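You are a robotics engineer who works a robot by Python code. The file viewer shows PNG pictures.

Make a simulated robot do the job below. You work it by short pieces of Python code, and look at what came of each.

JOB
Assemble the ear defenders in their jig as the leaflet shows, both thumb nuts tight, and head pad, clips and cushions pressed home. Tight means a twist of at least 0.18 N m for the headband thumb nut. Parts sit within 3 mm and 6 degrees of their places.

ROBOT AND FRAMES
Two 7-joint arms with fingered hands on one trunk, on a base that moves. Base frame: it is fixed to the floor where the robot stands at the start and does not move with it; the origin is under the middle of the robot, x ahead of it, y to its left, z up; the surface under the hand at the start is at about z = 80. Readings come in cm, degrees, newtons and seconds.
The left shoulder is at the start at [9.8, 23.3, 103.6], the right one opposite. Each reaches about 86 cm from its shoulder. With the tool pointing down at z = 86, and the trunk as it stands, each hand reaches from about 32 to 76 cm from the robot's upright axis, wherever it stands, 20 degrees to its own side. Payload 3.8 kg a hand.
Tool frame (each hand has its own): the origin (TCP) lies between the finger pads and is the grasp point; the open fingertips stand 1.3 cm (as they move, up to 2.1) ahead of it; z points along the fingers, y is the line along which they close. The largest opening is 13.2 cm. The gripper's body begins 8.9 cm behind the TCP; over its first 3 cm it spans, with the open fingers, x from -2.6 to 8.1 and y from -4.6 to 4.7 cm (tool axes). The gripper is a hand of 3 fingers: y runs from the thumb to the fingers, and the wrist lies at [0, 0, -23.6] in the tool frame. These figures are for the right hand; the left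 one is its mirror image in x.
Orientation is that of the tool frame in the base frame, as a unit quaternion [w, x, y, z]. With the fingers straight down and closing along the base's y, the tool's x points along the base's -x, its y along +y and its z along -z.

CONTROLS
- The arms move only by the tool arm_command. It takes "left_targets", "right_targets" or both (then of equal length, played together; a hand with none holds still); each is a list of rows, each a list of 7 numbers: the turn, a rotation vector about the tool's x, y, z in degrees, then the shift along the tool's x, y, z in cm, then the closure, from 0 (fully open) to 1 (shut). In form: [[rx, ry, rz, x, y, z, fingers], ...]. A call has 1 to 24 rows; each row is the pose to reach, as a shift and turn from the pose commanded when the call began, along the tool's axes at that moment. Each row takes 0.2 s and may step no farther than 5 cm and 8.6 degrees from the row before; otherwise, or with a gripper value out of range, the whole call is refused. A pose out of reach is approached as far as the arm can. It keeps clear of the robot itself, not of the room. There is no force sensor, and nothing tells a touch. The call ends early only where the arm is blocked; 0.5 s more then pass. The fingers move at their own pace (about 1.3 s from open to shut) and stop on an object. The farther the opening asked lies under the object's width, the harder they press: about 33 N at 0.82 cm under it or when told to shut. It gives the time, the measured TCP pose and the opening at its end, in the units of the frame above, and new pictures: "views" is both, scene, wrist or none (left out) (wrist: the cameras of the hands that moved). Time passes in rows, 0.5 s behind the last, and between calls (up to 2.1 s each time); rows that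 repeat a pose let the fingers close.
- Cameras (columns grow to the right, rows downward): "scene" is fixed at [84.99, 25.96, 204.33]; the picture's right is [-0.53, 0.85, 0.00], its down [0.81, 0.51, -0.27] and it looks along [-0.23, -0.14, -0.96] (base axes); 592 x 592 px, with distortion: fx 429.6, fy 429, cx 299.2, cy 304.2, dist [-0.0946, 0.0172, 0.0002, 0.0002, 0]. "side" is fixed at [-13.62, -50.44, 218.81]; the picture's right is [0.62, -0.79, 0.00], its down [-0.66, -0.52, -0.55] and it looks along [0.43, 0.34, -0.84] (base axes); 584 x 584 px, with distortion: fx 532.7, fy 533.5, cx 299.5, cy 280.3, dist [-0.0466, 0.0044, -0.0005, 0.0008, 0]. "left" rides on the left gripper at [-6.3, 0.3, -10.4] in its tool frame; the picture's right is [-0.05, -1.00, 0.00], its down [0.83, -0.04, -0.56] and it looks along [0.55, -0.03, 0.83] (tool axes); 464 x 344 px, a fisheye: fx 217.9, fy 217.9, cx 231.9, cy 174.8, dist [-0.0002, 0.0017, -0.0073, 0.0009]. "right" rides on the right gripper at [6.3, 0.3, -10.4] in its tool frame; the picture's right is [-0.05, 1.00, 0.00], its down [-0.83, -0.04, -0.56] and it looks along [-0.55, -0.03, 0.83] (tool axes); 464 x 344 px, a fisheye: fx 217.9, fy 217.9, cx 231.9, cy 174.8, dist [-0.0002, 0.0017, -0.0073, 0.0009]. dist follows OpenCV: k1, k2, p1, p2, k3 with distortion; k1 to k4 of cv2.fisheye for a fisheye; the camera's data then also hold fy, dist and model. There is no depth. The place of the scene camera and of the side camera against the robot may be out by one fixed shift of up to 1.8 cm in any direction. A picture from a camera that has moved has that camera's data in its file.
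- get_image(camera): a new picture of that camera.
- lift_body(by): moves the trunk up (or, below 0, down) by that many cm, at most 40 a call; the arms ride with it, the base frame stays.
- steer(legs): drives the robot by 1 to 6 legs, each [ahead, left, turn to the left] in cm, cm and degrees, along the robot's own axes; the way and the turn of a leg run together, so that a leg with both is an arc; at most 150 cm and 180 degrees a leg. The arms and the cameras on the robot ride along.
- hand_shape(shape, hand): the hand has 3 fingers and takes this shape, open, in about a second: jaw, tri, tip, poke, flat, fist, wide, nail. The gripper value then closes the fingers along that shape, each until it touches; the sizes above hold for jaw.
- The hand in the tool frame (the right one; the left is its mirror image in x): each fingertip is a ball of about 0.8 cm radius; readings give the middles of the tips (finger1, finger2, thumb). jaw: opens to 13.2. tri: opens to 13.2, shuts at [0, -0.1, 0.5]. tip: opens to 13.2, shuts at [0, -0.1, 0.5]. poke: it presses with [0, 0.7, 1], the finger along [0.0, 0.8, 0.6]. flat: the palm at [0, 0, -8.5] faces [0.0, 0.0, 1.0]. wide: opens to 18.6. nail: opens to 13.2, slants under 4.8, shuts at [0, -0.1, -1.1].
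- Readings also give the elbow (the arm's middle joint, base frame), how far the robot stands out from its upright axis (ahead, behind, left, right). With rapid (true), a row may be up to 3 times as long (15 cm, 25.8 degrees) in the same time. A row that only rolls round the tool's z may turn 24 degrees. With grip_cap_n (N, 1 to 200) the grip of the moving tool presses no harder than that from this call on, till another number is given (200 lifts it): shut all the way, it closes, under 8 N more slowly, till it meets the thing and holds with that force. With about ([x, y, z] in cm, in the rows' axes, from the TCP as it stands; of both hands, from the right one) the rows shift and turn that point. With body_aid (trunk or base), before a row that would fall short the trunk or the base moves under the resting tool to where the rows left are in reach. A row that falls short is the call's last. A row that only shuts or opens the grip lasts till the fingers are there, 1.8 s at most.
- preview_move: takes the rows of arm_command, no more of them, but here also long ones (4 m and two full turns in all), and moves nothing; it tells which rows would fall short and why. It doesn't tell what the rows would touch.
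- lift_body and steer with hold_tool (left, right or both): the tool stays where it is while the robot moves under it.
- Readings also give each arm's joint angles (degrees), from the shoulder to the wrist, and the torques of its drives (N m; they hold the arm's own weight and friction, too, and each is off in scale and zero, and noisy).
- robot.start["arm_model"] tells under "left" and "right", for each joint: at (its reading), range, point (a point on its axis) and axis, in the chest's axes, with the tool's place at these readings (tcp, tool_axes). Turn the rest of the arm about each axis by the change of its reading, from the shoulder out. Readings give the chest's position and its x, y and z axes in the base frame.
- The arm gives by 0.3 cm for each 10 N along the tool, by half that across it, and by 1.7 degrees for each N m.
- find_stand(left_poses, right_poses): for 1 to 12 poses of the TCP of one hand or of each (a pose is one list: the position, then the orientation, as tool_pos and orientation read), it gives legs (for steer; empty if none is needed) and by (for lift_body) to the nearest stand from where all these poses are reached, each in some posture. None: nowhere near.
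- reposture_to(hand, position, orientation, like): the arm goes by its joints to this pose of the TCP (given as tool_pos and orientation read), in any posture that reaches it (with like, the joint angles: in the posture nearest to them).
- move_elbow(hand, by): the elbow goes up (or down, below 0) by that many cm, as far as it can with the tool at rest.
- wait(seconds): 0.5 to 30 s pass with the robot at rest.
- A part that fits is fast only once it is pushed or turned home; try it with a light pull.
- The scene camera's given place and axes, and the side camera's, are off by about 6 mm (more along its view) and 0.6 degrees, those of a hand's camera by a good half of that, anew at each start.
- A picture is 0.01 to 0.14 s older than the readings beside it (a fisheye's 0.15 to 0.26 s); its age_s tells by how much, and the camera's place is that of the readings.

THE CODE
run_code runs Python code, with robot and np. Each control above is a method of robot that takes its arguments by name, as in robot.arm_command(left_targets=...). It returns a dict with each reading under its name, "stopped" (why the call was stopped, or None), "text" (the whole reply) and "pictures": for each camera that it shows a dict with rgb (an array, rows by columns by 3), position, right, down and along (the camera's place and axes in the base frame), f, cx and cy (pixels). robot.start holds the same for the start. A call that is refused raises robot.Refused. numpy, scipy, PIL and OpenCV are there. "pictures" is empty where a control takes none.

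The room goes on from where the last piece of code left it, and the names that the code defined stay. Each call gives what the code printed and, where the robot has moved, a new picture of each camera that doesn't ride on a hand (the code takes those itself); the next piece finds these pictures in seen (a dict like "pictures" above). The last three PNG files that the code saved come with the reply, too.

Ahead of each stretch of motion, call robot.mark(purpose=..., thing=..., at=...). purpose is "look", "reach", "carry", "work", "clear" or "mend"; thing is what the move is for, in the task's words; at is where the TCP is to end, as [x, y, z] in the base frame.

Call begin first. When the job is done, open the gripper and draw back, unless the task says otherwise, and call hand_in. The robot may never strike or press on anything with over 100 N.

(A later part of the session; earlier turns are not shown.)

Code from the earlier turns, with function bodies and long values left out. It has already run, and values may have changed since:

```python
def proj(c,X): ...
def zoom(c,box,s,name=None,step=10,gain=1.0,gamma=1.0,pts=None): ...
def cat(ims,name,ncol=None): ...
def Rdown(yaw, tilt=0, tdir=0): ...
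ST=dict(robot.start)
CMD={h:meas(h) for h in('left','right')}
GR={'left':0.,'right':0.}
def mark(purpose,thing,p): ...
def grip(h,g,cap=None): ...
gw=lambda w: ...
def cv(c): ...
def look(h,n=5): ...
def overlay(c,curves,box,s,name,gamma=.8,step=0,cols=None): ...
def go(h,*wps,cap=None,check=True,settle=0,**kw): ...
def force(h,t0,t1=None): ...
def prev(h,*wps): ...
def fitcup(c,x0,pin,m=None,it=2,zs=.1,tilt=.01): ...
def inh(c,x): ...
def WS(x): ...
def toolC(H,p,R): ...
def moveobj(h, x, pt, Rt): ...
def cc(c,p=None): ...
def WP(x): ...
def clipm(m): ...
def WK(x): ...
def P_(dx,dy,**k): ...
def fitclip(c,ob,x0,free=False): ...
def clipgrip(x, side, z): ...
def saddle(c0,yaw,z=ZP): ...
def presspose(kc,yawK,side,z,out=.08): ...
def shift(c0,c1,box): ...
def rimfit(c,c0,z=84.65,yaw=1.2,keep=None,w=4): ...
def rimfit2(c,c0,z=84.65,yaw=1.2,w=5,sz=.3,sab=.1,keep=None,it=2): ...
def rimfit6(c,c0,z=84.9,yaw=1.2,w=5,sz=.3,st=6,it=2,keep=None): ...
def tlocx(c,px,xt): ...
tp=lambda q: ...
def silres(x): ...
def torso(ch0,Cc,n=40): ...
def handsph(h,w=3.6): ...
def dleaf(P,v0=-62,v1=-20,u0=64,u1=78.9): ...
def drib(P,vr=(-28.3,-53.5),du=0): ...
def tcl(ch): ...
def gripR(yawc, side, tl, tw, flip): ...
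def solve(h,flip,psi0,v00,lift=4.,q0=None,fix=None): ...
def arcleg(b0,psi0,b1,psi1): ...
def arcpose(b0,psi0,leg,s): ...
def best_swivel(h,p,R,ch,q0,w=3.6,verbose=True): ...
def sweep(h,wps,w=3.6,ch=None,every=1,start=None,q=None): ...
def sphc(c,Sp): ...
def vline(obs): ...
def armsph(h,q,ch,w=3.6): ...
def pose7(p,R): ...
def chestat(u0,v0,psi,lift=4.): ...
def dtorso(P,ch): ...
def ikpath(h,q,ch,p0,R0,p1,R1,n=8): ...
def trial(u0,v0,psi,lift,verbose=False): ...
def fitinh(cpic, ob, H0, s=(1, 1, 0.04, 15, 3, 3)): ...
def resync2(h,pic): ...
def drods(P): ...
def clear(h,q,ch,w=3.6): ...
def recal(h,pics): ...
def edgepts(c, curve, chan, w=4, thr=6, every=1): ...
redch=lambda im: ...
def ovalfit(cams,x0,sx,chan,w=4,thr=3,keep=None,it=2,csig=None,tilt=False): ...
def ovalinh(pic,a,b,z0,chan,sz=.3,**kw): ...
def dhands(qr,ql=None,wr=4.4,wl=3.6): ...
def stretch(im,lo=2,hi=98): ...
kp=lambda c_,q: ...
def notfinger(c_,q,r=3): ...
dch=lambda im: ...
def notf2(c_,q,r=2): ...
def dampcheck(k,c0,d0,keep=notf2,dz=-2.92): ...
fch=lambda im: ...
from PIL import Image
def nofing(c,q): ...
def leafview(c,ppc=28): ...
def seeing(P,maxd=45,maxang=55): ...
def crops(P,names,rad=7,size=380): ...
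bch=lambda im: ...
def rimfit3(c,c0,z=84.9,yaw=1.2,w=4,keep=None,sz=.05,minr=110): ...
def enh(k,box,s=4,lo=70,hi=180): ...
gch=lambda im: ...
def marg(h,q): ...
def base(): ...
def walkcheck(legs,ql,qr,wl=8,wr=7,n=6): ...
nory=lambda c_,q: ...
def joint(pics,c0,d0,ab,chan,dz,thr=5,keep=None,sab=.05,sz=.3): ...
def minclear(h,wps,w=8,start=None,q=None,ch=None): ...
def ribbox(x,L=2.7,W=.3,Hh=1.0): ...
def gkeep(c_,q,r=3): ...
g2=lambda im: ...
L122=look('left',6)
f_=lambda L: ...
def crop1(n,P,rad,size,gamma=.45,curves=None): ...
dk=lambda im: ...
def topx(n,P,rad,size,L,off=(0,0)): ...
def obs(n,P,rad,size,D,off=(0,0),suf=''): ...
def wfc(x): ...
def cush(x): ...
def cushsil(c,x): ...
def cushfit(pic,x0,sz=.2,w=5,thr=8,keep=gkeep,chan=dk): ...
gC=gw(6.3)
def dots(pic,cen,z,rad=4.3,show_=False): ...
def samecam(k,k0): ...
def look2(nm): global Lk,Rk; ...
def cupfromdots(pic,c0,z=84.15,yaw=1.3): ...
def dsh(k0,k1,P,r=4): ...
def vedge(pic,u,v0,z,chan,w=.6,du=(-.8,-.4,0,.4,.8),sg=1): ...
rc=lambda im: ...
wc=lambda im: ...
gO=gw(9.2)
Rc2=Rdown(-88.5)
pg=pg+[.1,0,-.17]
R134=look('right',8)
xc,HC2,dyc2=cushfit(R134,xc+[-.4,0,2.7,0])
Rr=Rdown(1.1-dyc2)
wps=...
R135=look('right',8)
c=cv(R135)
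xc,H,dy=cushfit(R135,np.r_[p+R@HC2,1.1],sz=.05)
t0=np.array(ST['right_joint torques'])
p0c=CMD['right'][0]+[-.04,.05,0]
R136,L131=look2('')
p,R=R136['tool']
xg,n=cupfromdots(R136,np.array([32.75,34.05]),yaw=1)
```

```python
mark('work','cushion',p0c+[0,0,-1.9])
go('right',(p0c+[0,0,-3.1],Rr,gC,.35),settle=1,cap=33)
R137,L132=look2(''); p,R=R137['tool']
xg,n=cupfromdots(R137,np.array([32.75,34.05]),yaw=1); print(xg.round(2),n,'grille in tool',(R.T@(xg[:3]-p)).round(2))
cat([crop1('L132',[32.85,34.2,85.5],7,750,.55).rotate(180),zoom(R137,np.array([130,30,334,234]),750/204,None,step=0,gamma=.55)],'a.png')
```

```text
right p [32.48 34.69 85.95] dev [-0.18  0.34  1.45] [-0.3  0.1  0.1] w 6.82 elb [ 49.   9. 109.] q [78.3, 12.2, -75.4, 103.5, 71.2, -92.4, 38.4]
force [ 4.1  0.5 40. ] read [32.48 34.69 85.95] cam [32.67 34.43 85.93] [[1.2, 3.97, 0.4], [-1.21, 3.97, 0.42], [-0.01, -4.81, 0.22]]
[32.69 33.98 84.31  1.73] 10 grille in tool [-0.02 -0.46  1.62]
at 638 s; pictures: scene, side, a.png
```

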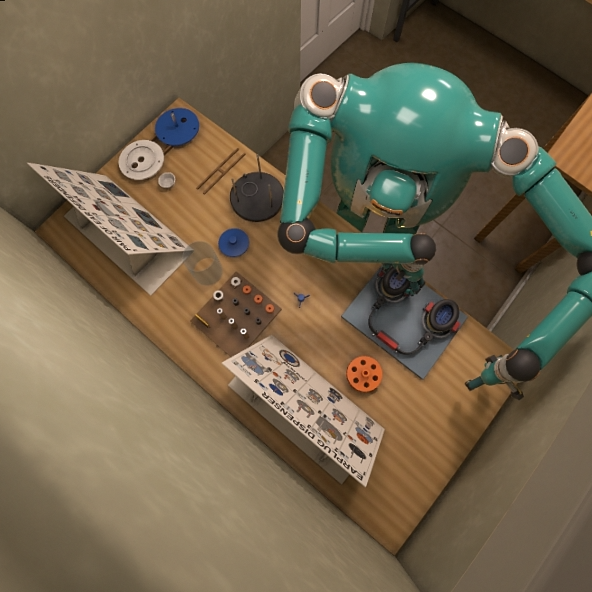

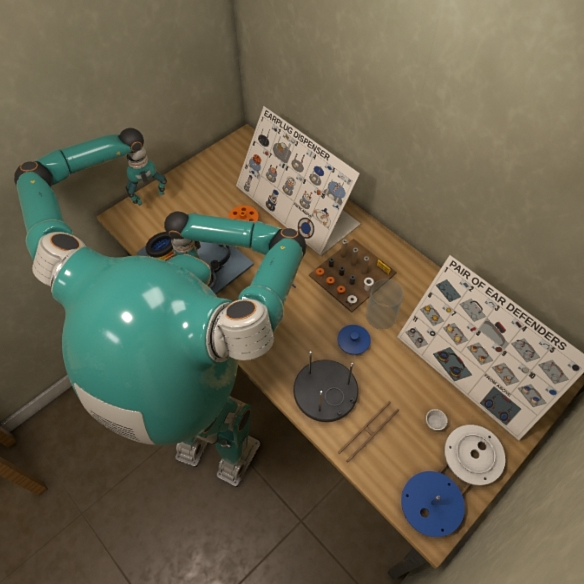

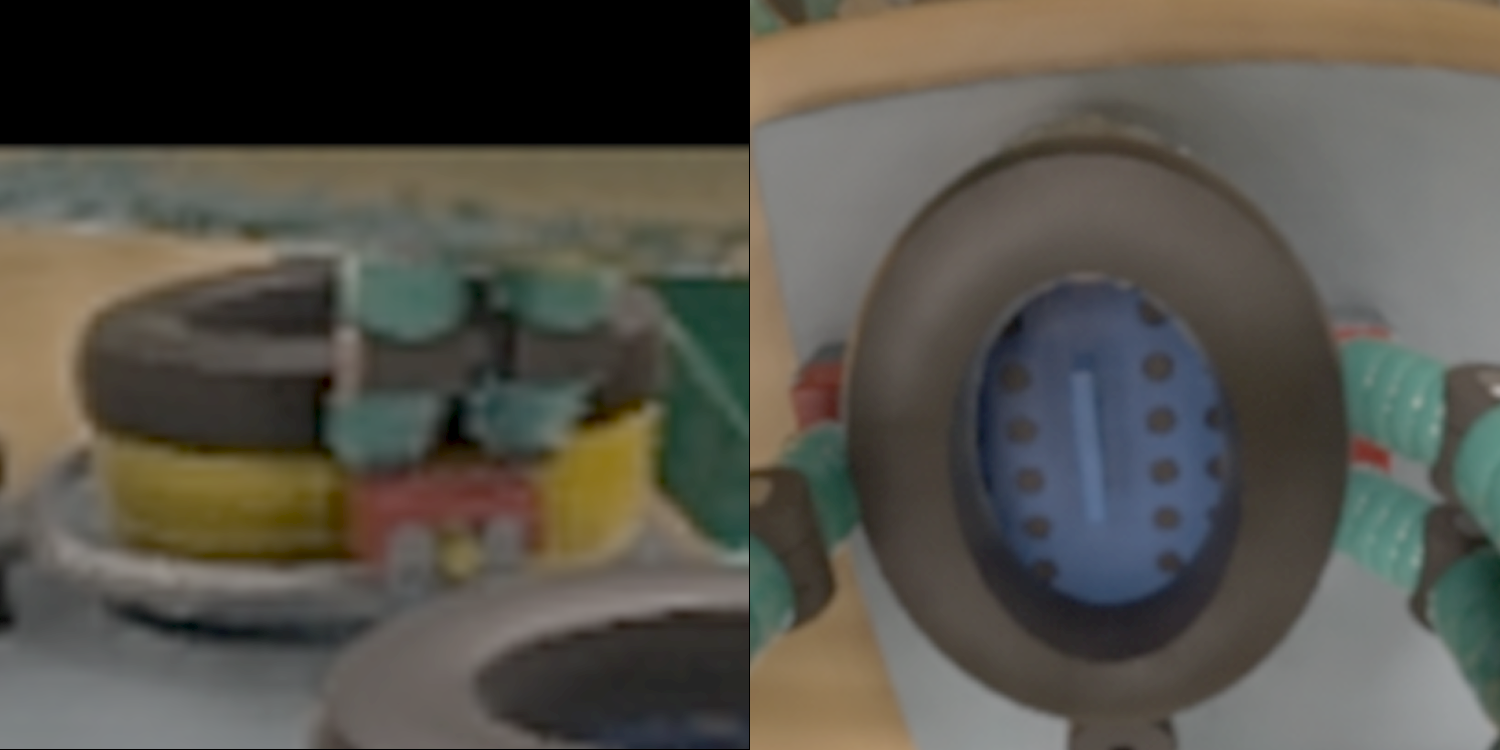

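```python
go('right',(p0c+[0,0,-1.7],Rr,gC,.6),(p0c+[0,0,-.9],Rr,gC,.25),settle=1)
R138,L133=look2(''); p,R=R138['tool']
xg,n=cupfromdots(R138,np.array([32.75,34.05]),z=84.8,yaw=1); print(xg.round(2),n,'grille in tool',(R.T@(xg[:3]-p)).round(2))
for nm,P in dict(lrest=[32.3,56.6,81.6],lcush=[35.5,53.6,86.4],rclip=[32.8,39.2,83.9],ryoke=[36.5,37.8,82.9],rnut=[40.5,34.3,84.3],seam=[36,37,85]).items(): print(nm,dsh(L131,L133,P,3))
cat([crop1(n,[32.85,34.2,85.5],7,750,.55).rotate(180) for n in('L131','L133')],'a.png')
cat([zoom(k,np.array([130,30,334,234]),750/204,None,step=0,gamma=.55) for k in (R136,R138)],'b.png')
for k in (R136,R138):
    e=vedge(k,29,27.4,81.17,wc,w=.9,sg=-1); print('jig edge',e)
```

```text
right p [32.67 34.41 86.81] dev [0.01 0.06 0.11] [-0.1  0.2 -0. ] w 6.9 elb [ 49.  10. 109.] q [79.0, 12.5, -74.5, 104.3, 72.3, -93.4, 38.7]
force [-0.   0.6 -4.3] read [32.67 34.41 86.81] cam [32.58 34.39 86.88] [[1.23, 3.97, 0.48], [-1.21, 4.0, 0.57], [-0.01, -4.81, 0.22]]
[32.6  33.9  85.06  2.19] 10 grille in tool [-0.02 -0.49  1.82]
lrest -0.1
lcush -0.1
rclip 0.44
ryoke 0.08
rnut 0.08
seam 0.48
jig edge 27.56
jig edge 27.419999999999998
at 640 s; pictures: scene, side, a.png, b.png
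```

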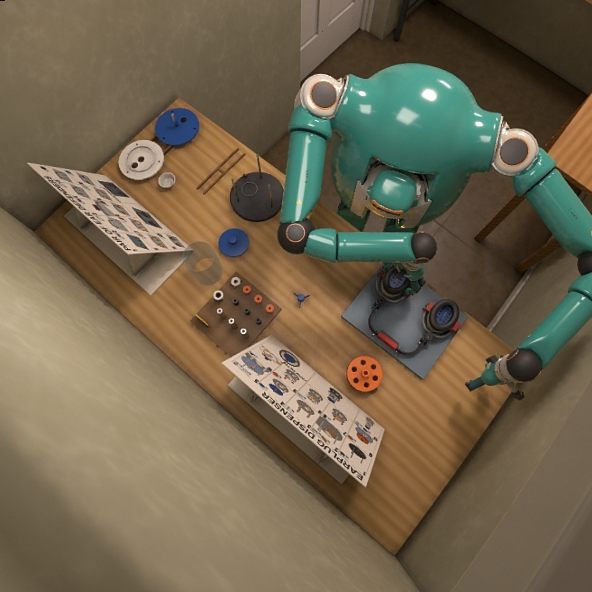

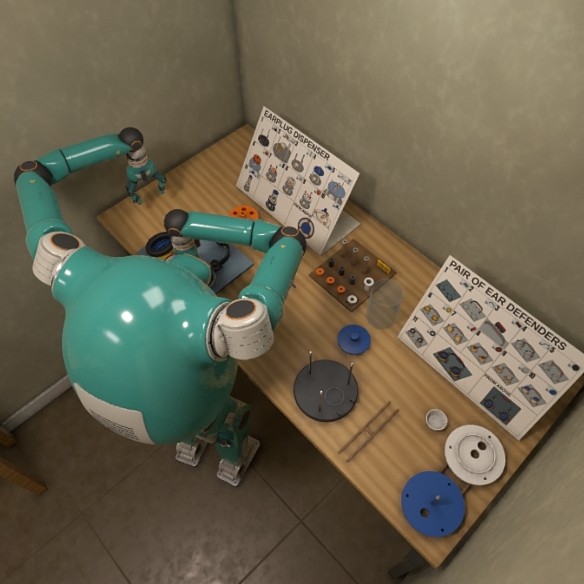

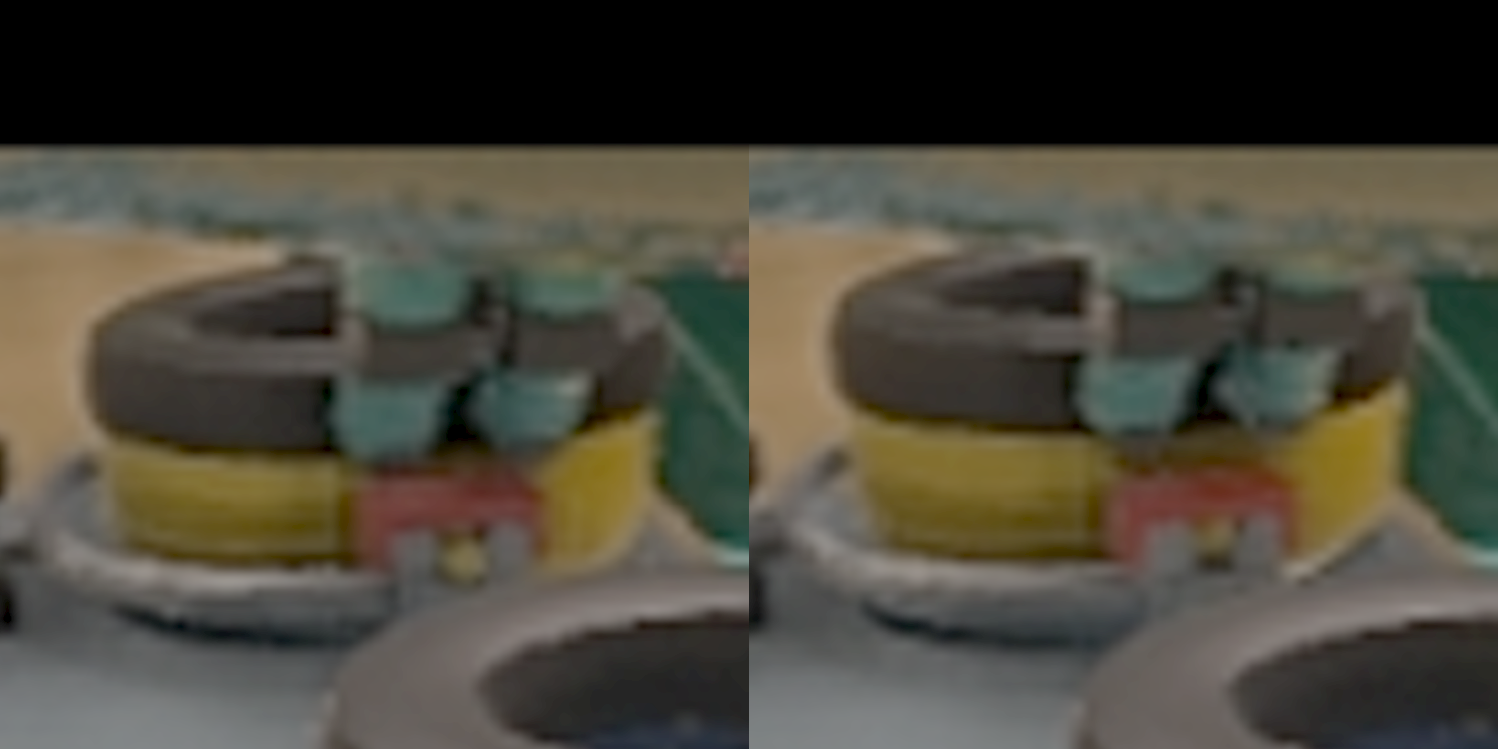

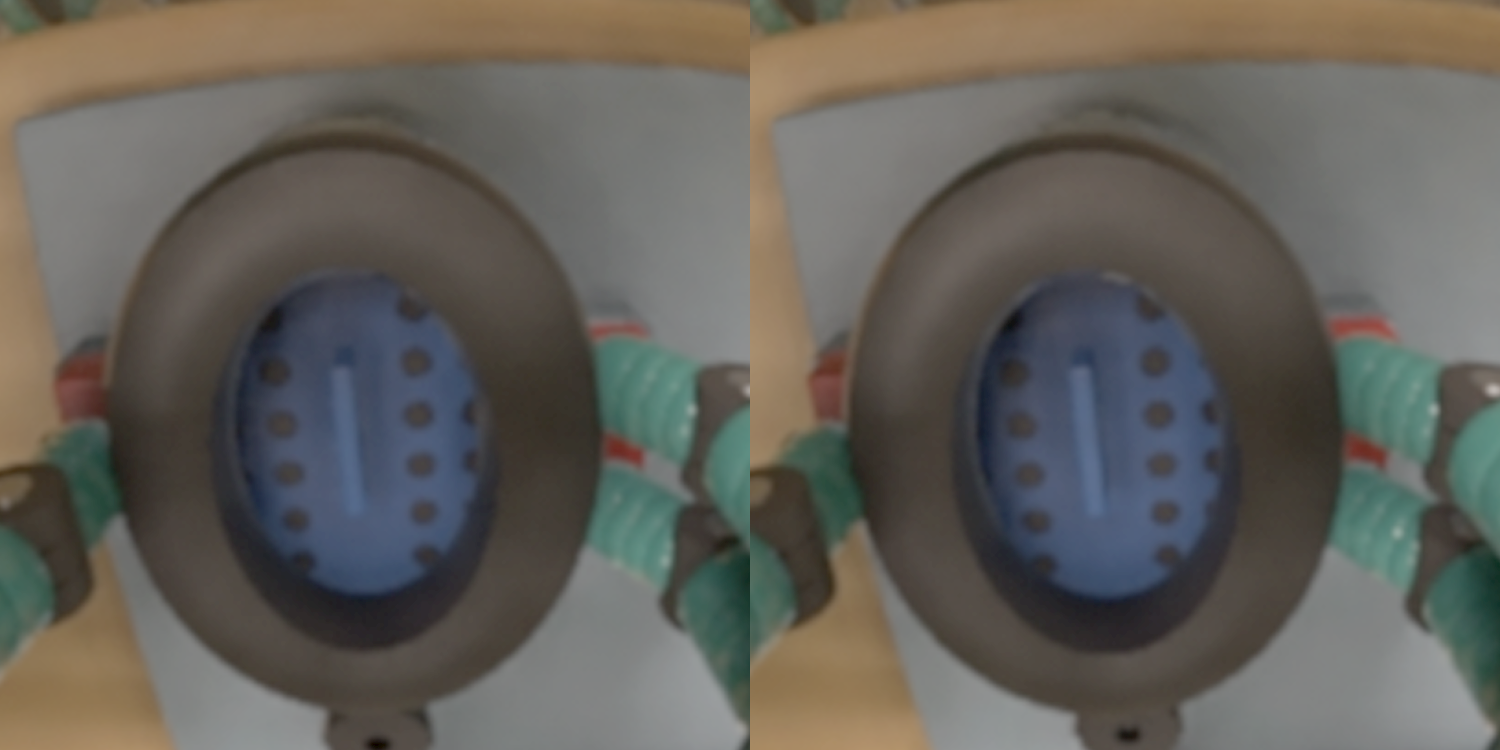

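```python
ps=p0c+[0,-.04,-1.65]
go('right',(ps+[0,0,.4],Rr,gC,.3),(ps,Rr,gC,.25),settle=1); print(force('right',t0).round(1))
mark('clear','cushion',[38,34,93])
grip('right',gw(9.4))
go('right',(ps+[0.2,0,2.8],Rr,gw(9.4),1.5),([37.2,34.2,93],Rr,gw(10),3),settle=1)
R139=look('right',8); L134=samecam(look('left',8),L122)
Image.fromarray(R139['rgb'].astype(np.uint8)).resize((1392,1032),Image.LANCZOS).save('a.png')
zoom(L134,np.array([150,220,350,340]),7,None,step=0,gamma=.6).rotate(180).save('b.png')
```

```text
right p [32.71 34.32 86.23] dev [0.05 0.01 0.28] [-0.1  0.2 -0. ] w 6.9 elb [ 49.   9. 109.] q [78.5, 12.5, -75.2, 104.0, 71.7, -92.8, 38.6]
[ 1.  -0.9  3. ]
right p [32.56 34.33 85.95] dev [-0.1   0.02  0.  ] [ 0.   0.2 -0. ] w 9.4 elb [ 49.   9. 109.] q [78.4, 12.4, -75.3, 103.9, 71.6, -92.7, 38.5]
  tips [[1.19, 5.46, 0.54], [-1.21, 5.56, 0.54], [0.1, -5.65, 0.37]]
right p [37.1  34.2  92.94] dev [-0.1  -0.   -0.06] [ 0.   0.2 -0. ] w 9.92 elb [ 51.   8. 113.] q [83.5, 17.9, -67.3, 103.8, 79.4, -97.6, 33.4]
at 645 s; pictures: scene, side, a.png, b.png
```

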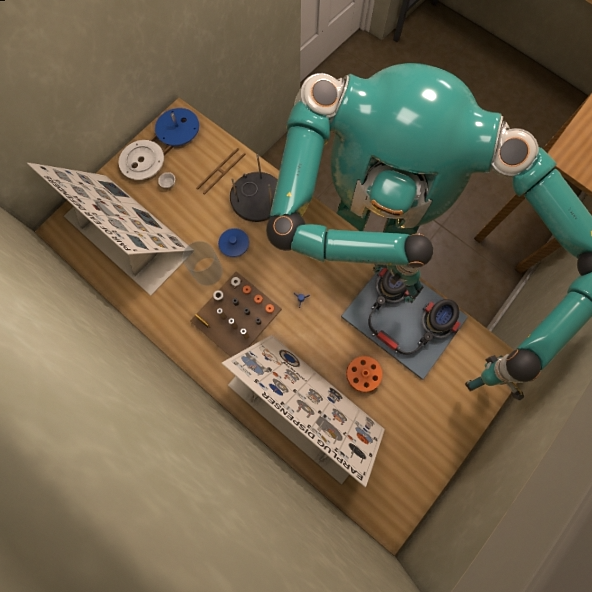

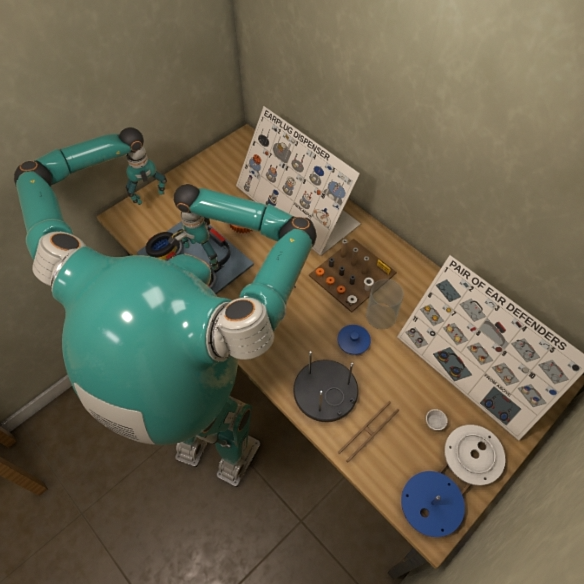

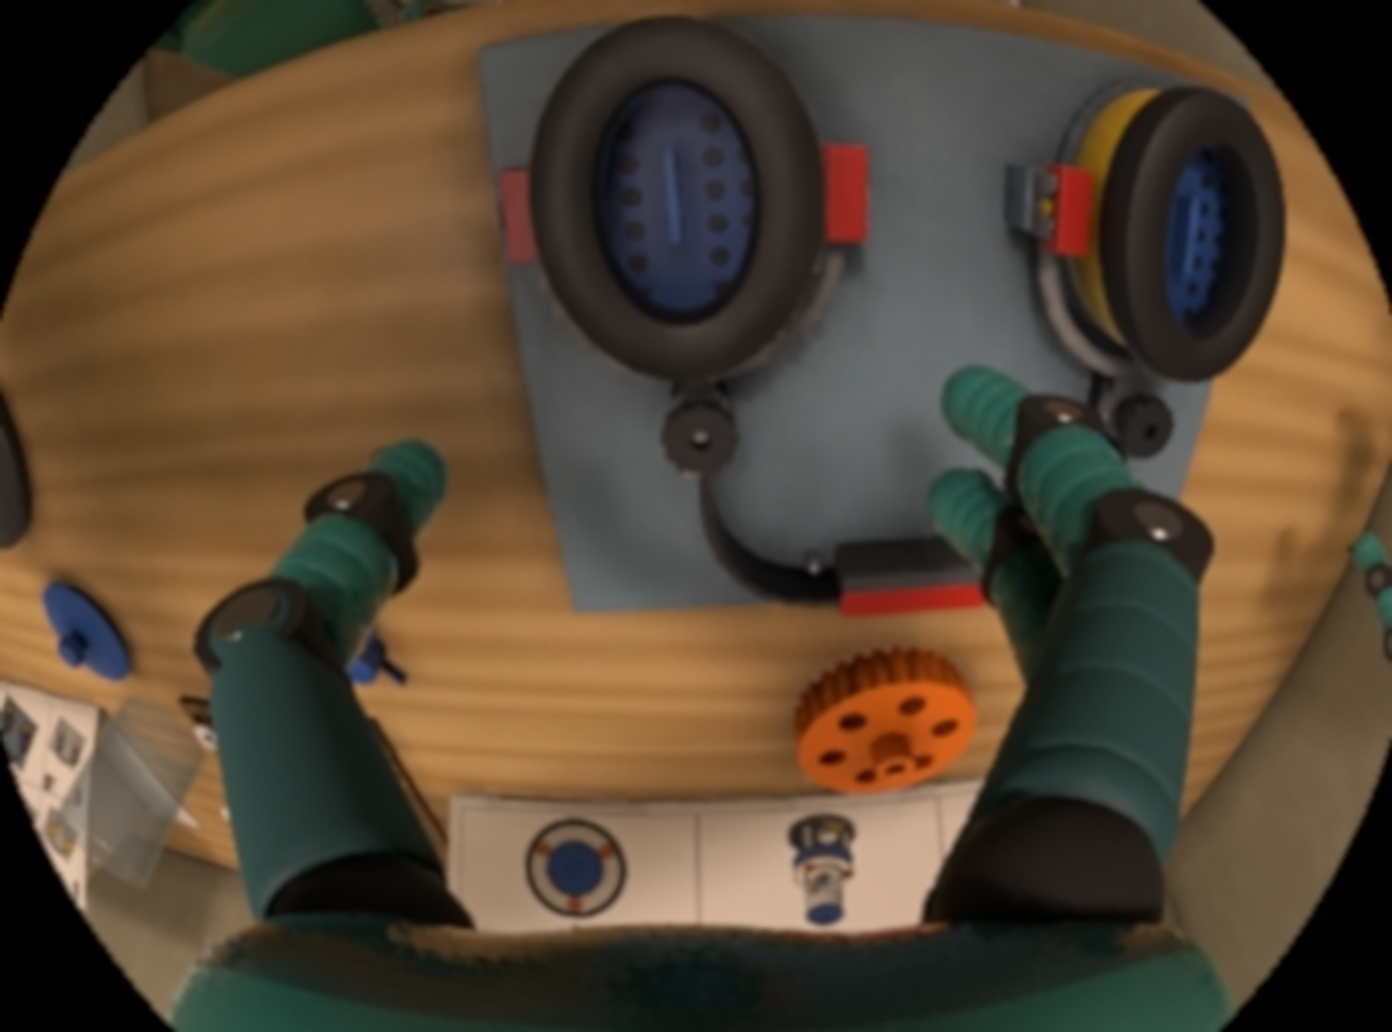

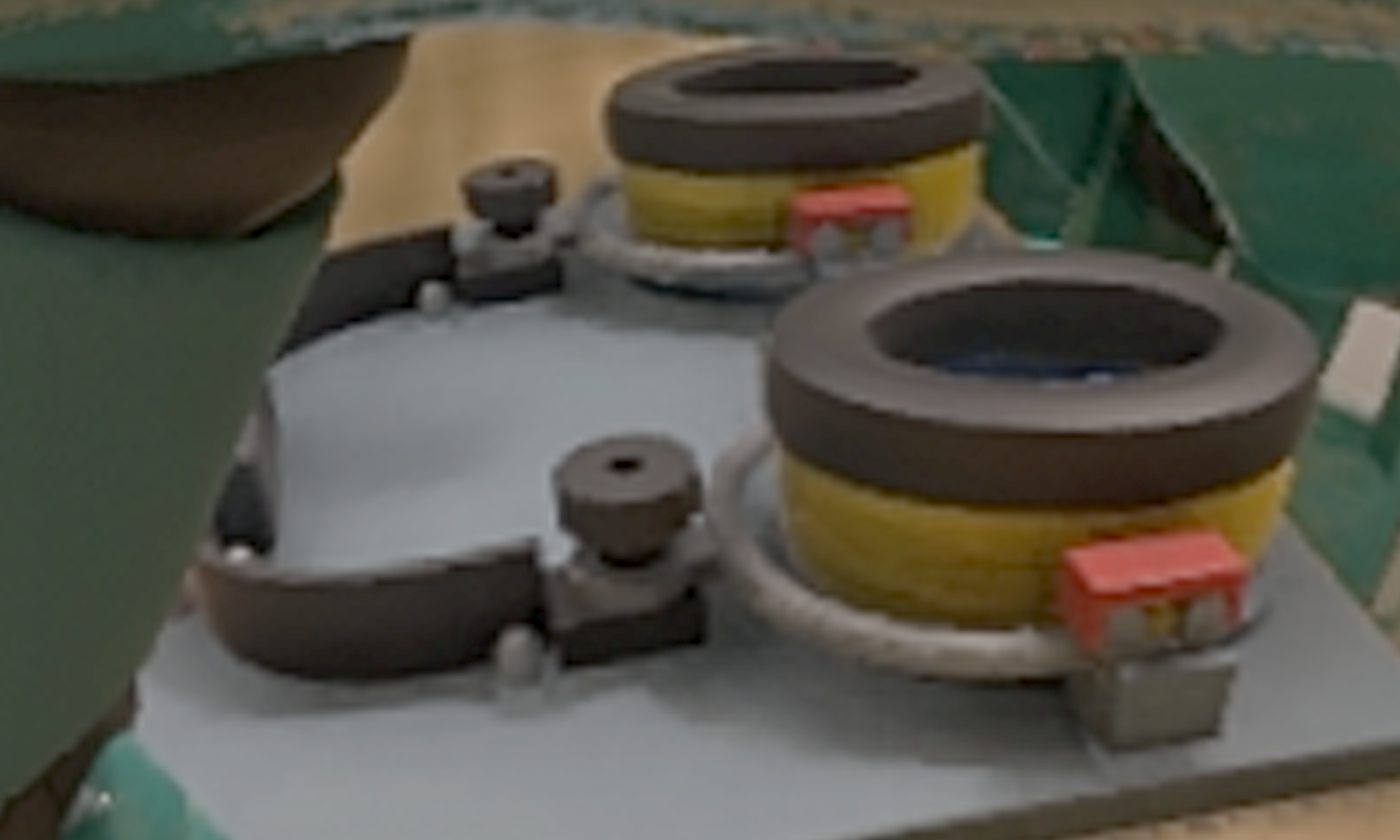

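```python
k=R139; c=cv(k)
nored=lambda c_,q:gkeep(c_,q)
e=vedge(k,29,27.4,81.17,wc,w=.9,sg=-1); a=vedge(k,32.8,39.4,84.5,rc,sg=-1); b=vedge(k,33,28.8,84.5,rc,sg=1); print('jig edge',e,'clips',a,b,'mid',(a+b)/2,'width',a-b,'mid-edge',(a+b)/2-e-.08)
xg,n=cupfromdots(k,np.array([32.75,33.9]),yaw=1.5); print('grille',xg.round(2),n)
lum=lambda im:-im.sum(-1)/3
xc,_,_=cushfit(k,[32.75,34.0,86.5,1.3],sz=.3,chan=lambda im:-np.maximum(im[...,0],im[...,2]),thr=5)
cen=proj(c,xc[:3]); box=np.r_[cen-[80,70],cen+[80,90]].round()
overlay(c,list(cush(xc).values()),box,7,'a.png',gamma=.6)
print(k['tool'][0],k['read'][0])
```

```text
jig edge 27.5 clips 39.28 28.82 mid 34.05 width 10.46 mid-edge 6.469999999999997
grille [32.79 33.73 84.09  1.96] 10
cushion [32.84 33.88 86.44  1.05] 63 in hand [ 4.37 -0.21  6.41] 0.81
[37.22554013 34.11737425 92.83670464] [37.10164266 34.19785099 92.94      ]
at 645 s; pictures: a.png
```

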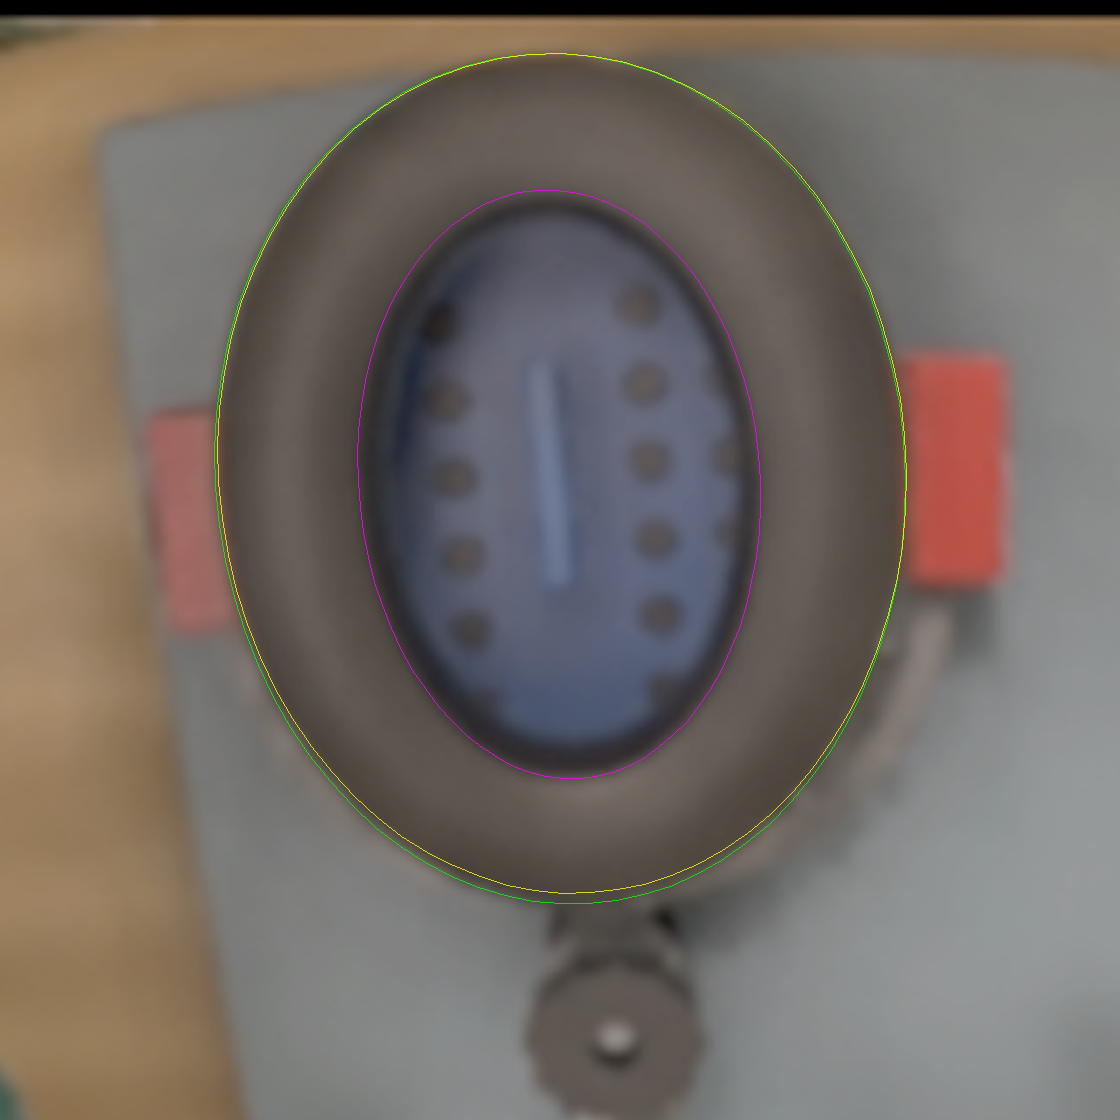

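```python
mark('mend','cup',[32.8,35.3,86.3])
Rn=Rdown(1.2); gN=GR['right']
go('right',([33.3,34.5,89],Rn,gN,2.5),([32.85,34.7,86.3],Rn,gN,1.2),settle=1)
def state(k,show_=True):
    p,R=k['tool']; e=vedge(k,29,27.45,81.17,wc,w=.9,sg=-1); xg,n=cupfromdots(k,np.array([32.78,e+6.3]),yaw=1.7)
    print('edge',round(e,2),'grille',xg.round(2),n,'grille-edge',round(xg[1]-e-.08,2),'in tool',(R.T@(xg[:3]-p)).round(2),'tips',ST['right_fingertips'])
state(R139); R140=look('right',8); state(R140)
zoom(R140,np.array([100,20,364,244]),4,'a.png',step=0,gamma=.6)
```

```text
right p [32.77 34.86 86.35] dev [-0.08  0.16  0.05] [0.1 0.2 0.1] w 9.92 elb [ 49.   9. 109.] q [78.6, 12.1, -74.7, 103.1, 71.8, -93.2, 36.9]
edge 27.51 grille [32.79 33.73 84.09  1.96] 10 grille-edge 6.14 in tool [ 4.42 -0.36  8.76] tips [[1.23, 5.71, 0.6], [-1.24, 5.77, 0.53], [0.05, -5.9, 0.47]]
edge 27.45 grille [32.67 33.72 84.35  1.96] 10 grille-edge 6.19 in tool [ 0.25 -0.94  1.89] tips [[1.23, 5.71, 0.6], [-1.24, 5.77, 0.53], [0.05, -5.9, 0.47]]
at 647 s; pictures: scene, side, a.png
```

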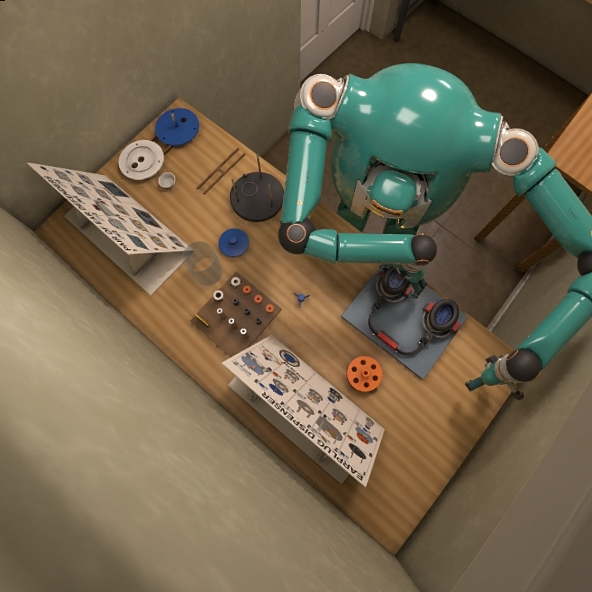

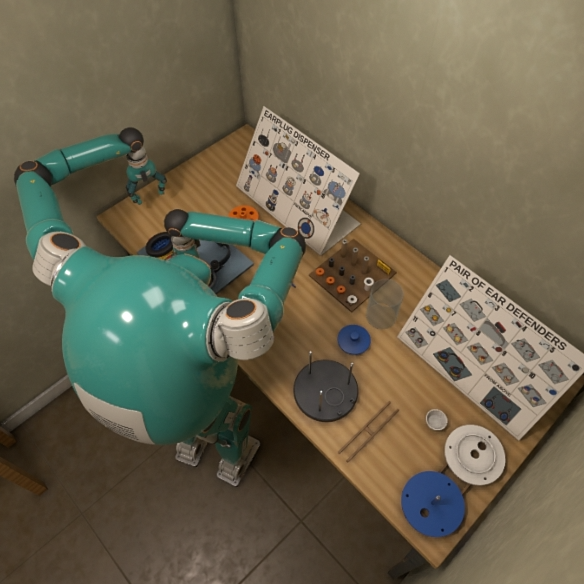

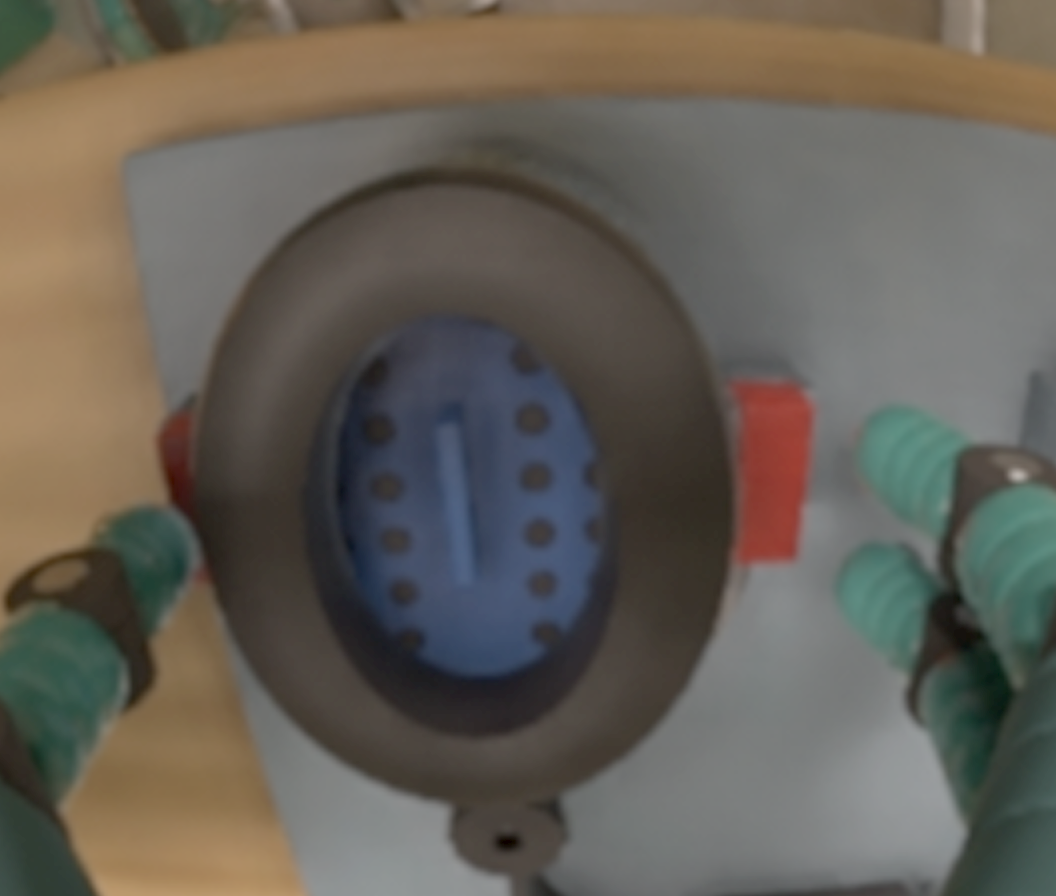

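```python
go('right',([32.75,35.25,86.3],Rn,gN,.2),settle=1)
R141=look('right',8); state(R141)
zoom(R141,np.array([100,20,364,244]),4,'a.png',step=0,gamma=.6)
```

```text
right p [32.73 35.17 86.37] dev [-0.02 -0.08  0.07] [0.1 0.2 0.1] w 9.96 elb [ 49.  10. 109.] q [78.9, 11.2, -74.6, 101.8, 71.9, -93.1, 36.6]
edge 27.45 grille [32.74 33.74 84.33  1.84] 10 grille-edge 6.21 in tool [ 0.03 -1.34  2.02] tips [[1.23, 5.71, 0.6], [-1.24, 5.77, 0.53], [0.01, -6.01, 0.43]]
at 648 s; pictures: scene, side, a.png
```

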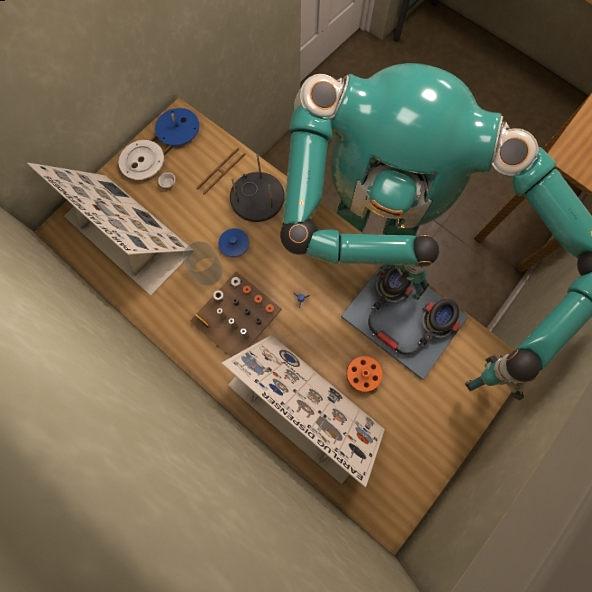

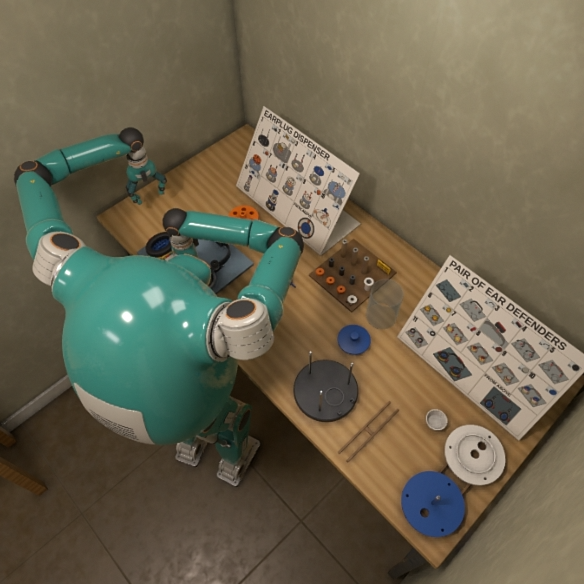

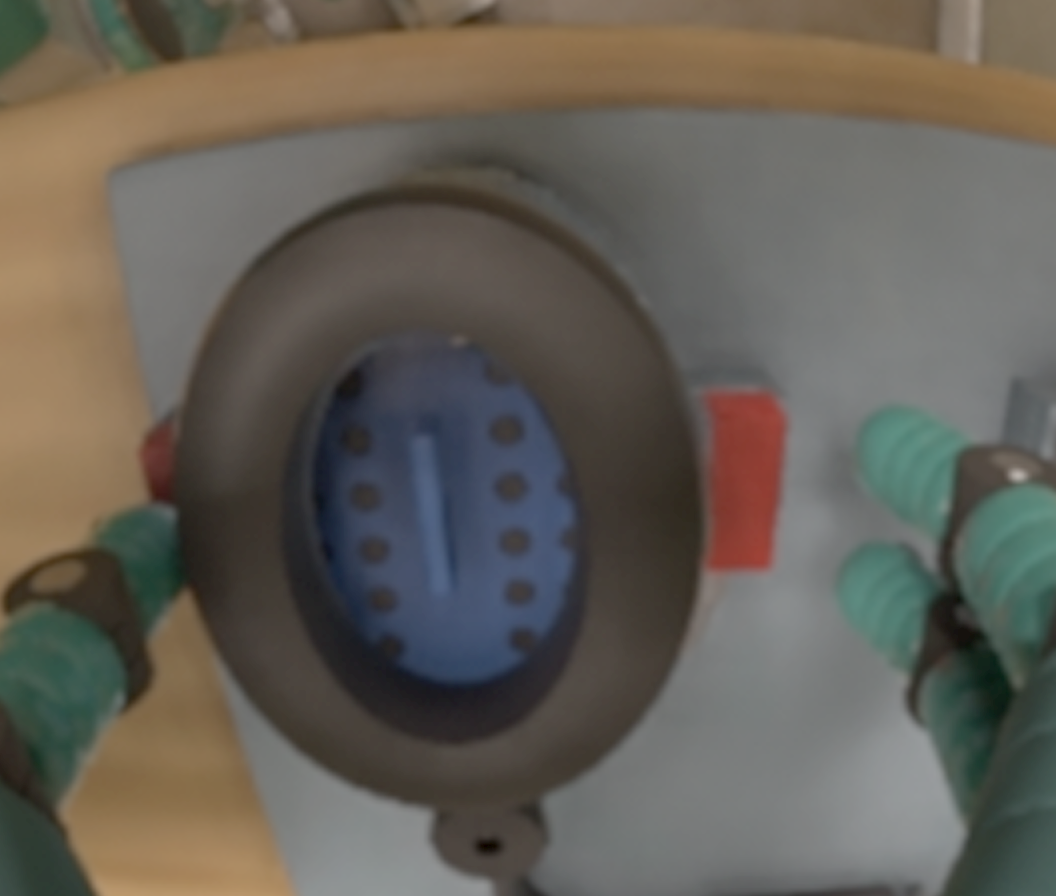

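```python
go('right',([32.75,35.47,86.3],Rn,gN,.15),settle=1)
R142=look('right',8); state(R142)
zoom(R142,np.array([100,20,364,244]),4,'a.png',step=0,gamma=.6)
```

```text
right p [32.71 35.33 86.34] dev [-0.04 -0.14  0.04] [0.1 0.2 0.1] w 9.93 elb [ 49.  10. 109.] q [79.0, 10.9, -74.6, 101.4, 71.8, -93.1, 36.5]
edge 27.57 grille [32.76 33.98 84.23  2.16] 10 grille-edge 6.33 in tool [ 0.04 -1.37  1.96] tips [[1.23, 5.71, 0.6], [-1.24, 5.77, 0.53], [-0.02, -5.76, 0.28]]
at 649 s; pictures: scene, side, a.png
```

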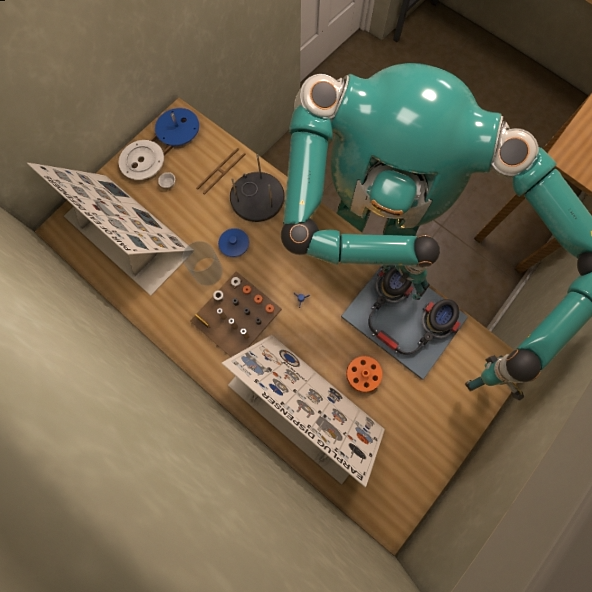

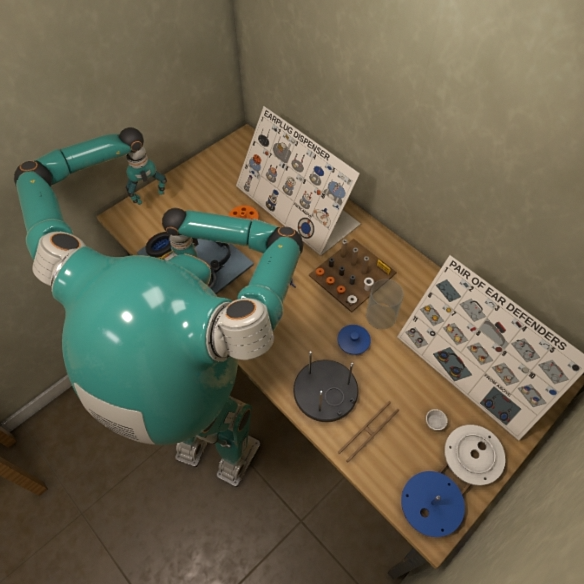

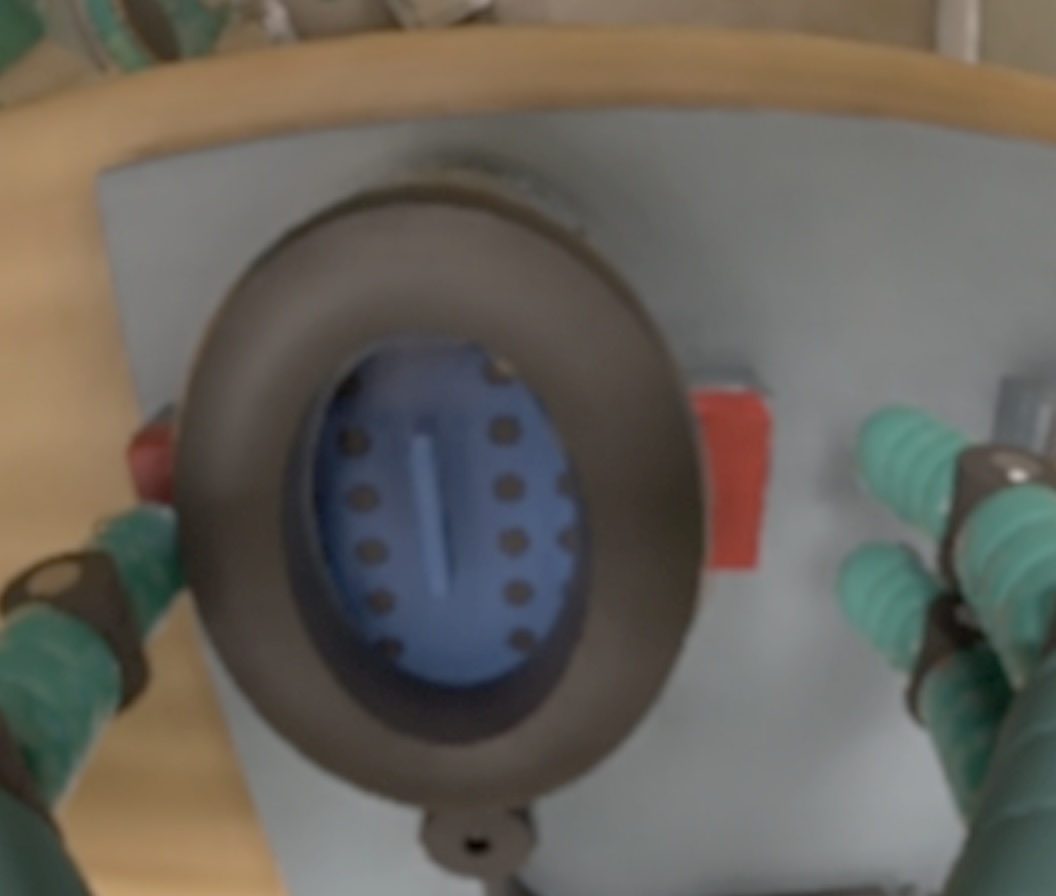

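```python
mark('clear','cup',[37.5,34.5,95])
go('right',([32.75,34.85,86.5],Rn,gN,.5),([33.2,34.7,89.2],Rn,gN,1.5),([37,34.3,95],Rn,gN,3),settle=1)
R143=look('right',8); k=R143; c=cv(k); state(k)
e=vedge(k,29,27.4,81.17,wc,w=.9,sg=-1); a=vedge(k,32.8,39.4,84.5,rc,sg=-1); b=vedge(k,33,28.8,84.5,rc,sg=1); print('jig edge',e,'clips',a,b,'mid',(a+b)/2,'width',a-b,'mid-edge',(a+b)/2-e-.08)
xc,_,_=cushfit(k,[32.8,34.05,86.5,1.3],sz=.3,chan=lambda im:-np.maximum(im[...,0],im[...,2]),thr=5)
Image.fromarray(R143['rgb'].astype(np.uint8)).resize((1392,1032),Image.LANCZOS).save('a.png')
```

```text
right p [36.87 34.32 95.  ] dev [-0.13  0.02  0.  ] [0.1 0.2 0.1] w 9.97 elb [ 51.   9. 114.] q [85.0, 17.6, -65.1, 103.8, 81.3, -99.7, 33.0]
edge 27.63 grille [32.79 34.17 84.18  1.97] 9 grille-edge 6.46 in tool [ 4.14 -0.13 10.83] tips [[1.23, 5.71, 0.6], [-1.24, 5.77, 0.53], [0.01, -5.81, 0.34]]
jig edge 27.62 clips 39.46 28.94 mid 34.2 width 10.52 mid-edge 6.500000000000002
cushion [32.84 34.35 86.59  0.95] 63 in hand [4.09 0.04 8.43] -0.23
at 651 s; pictures: scene, side, a.png
```

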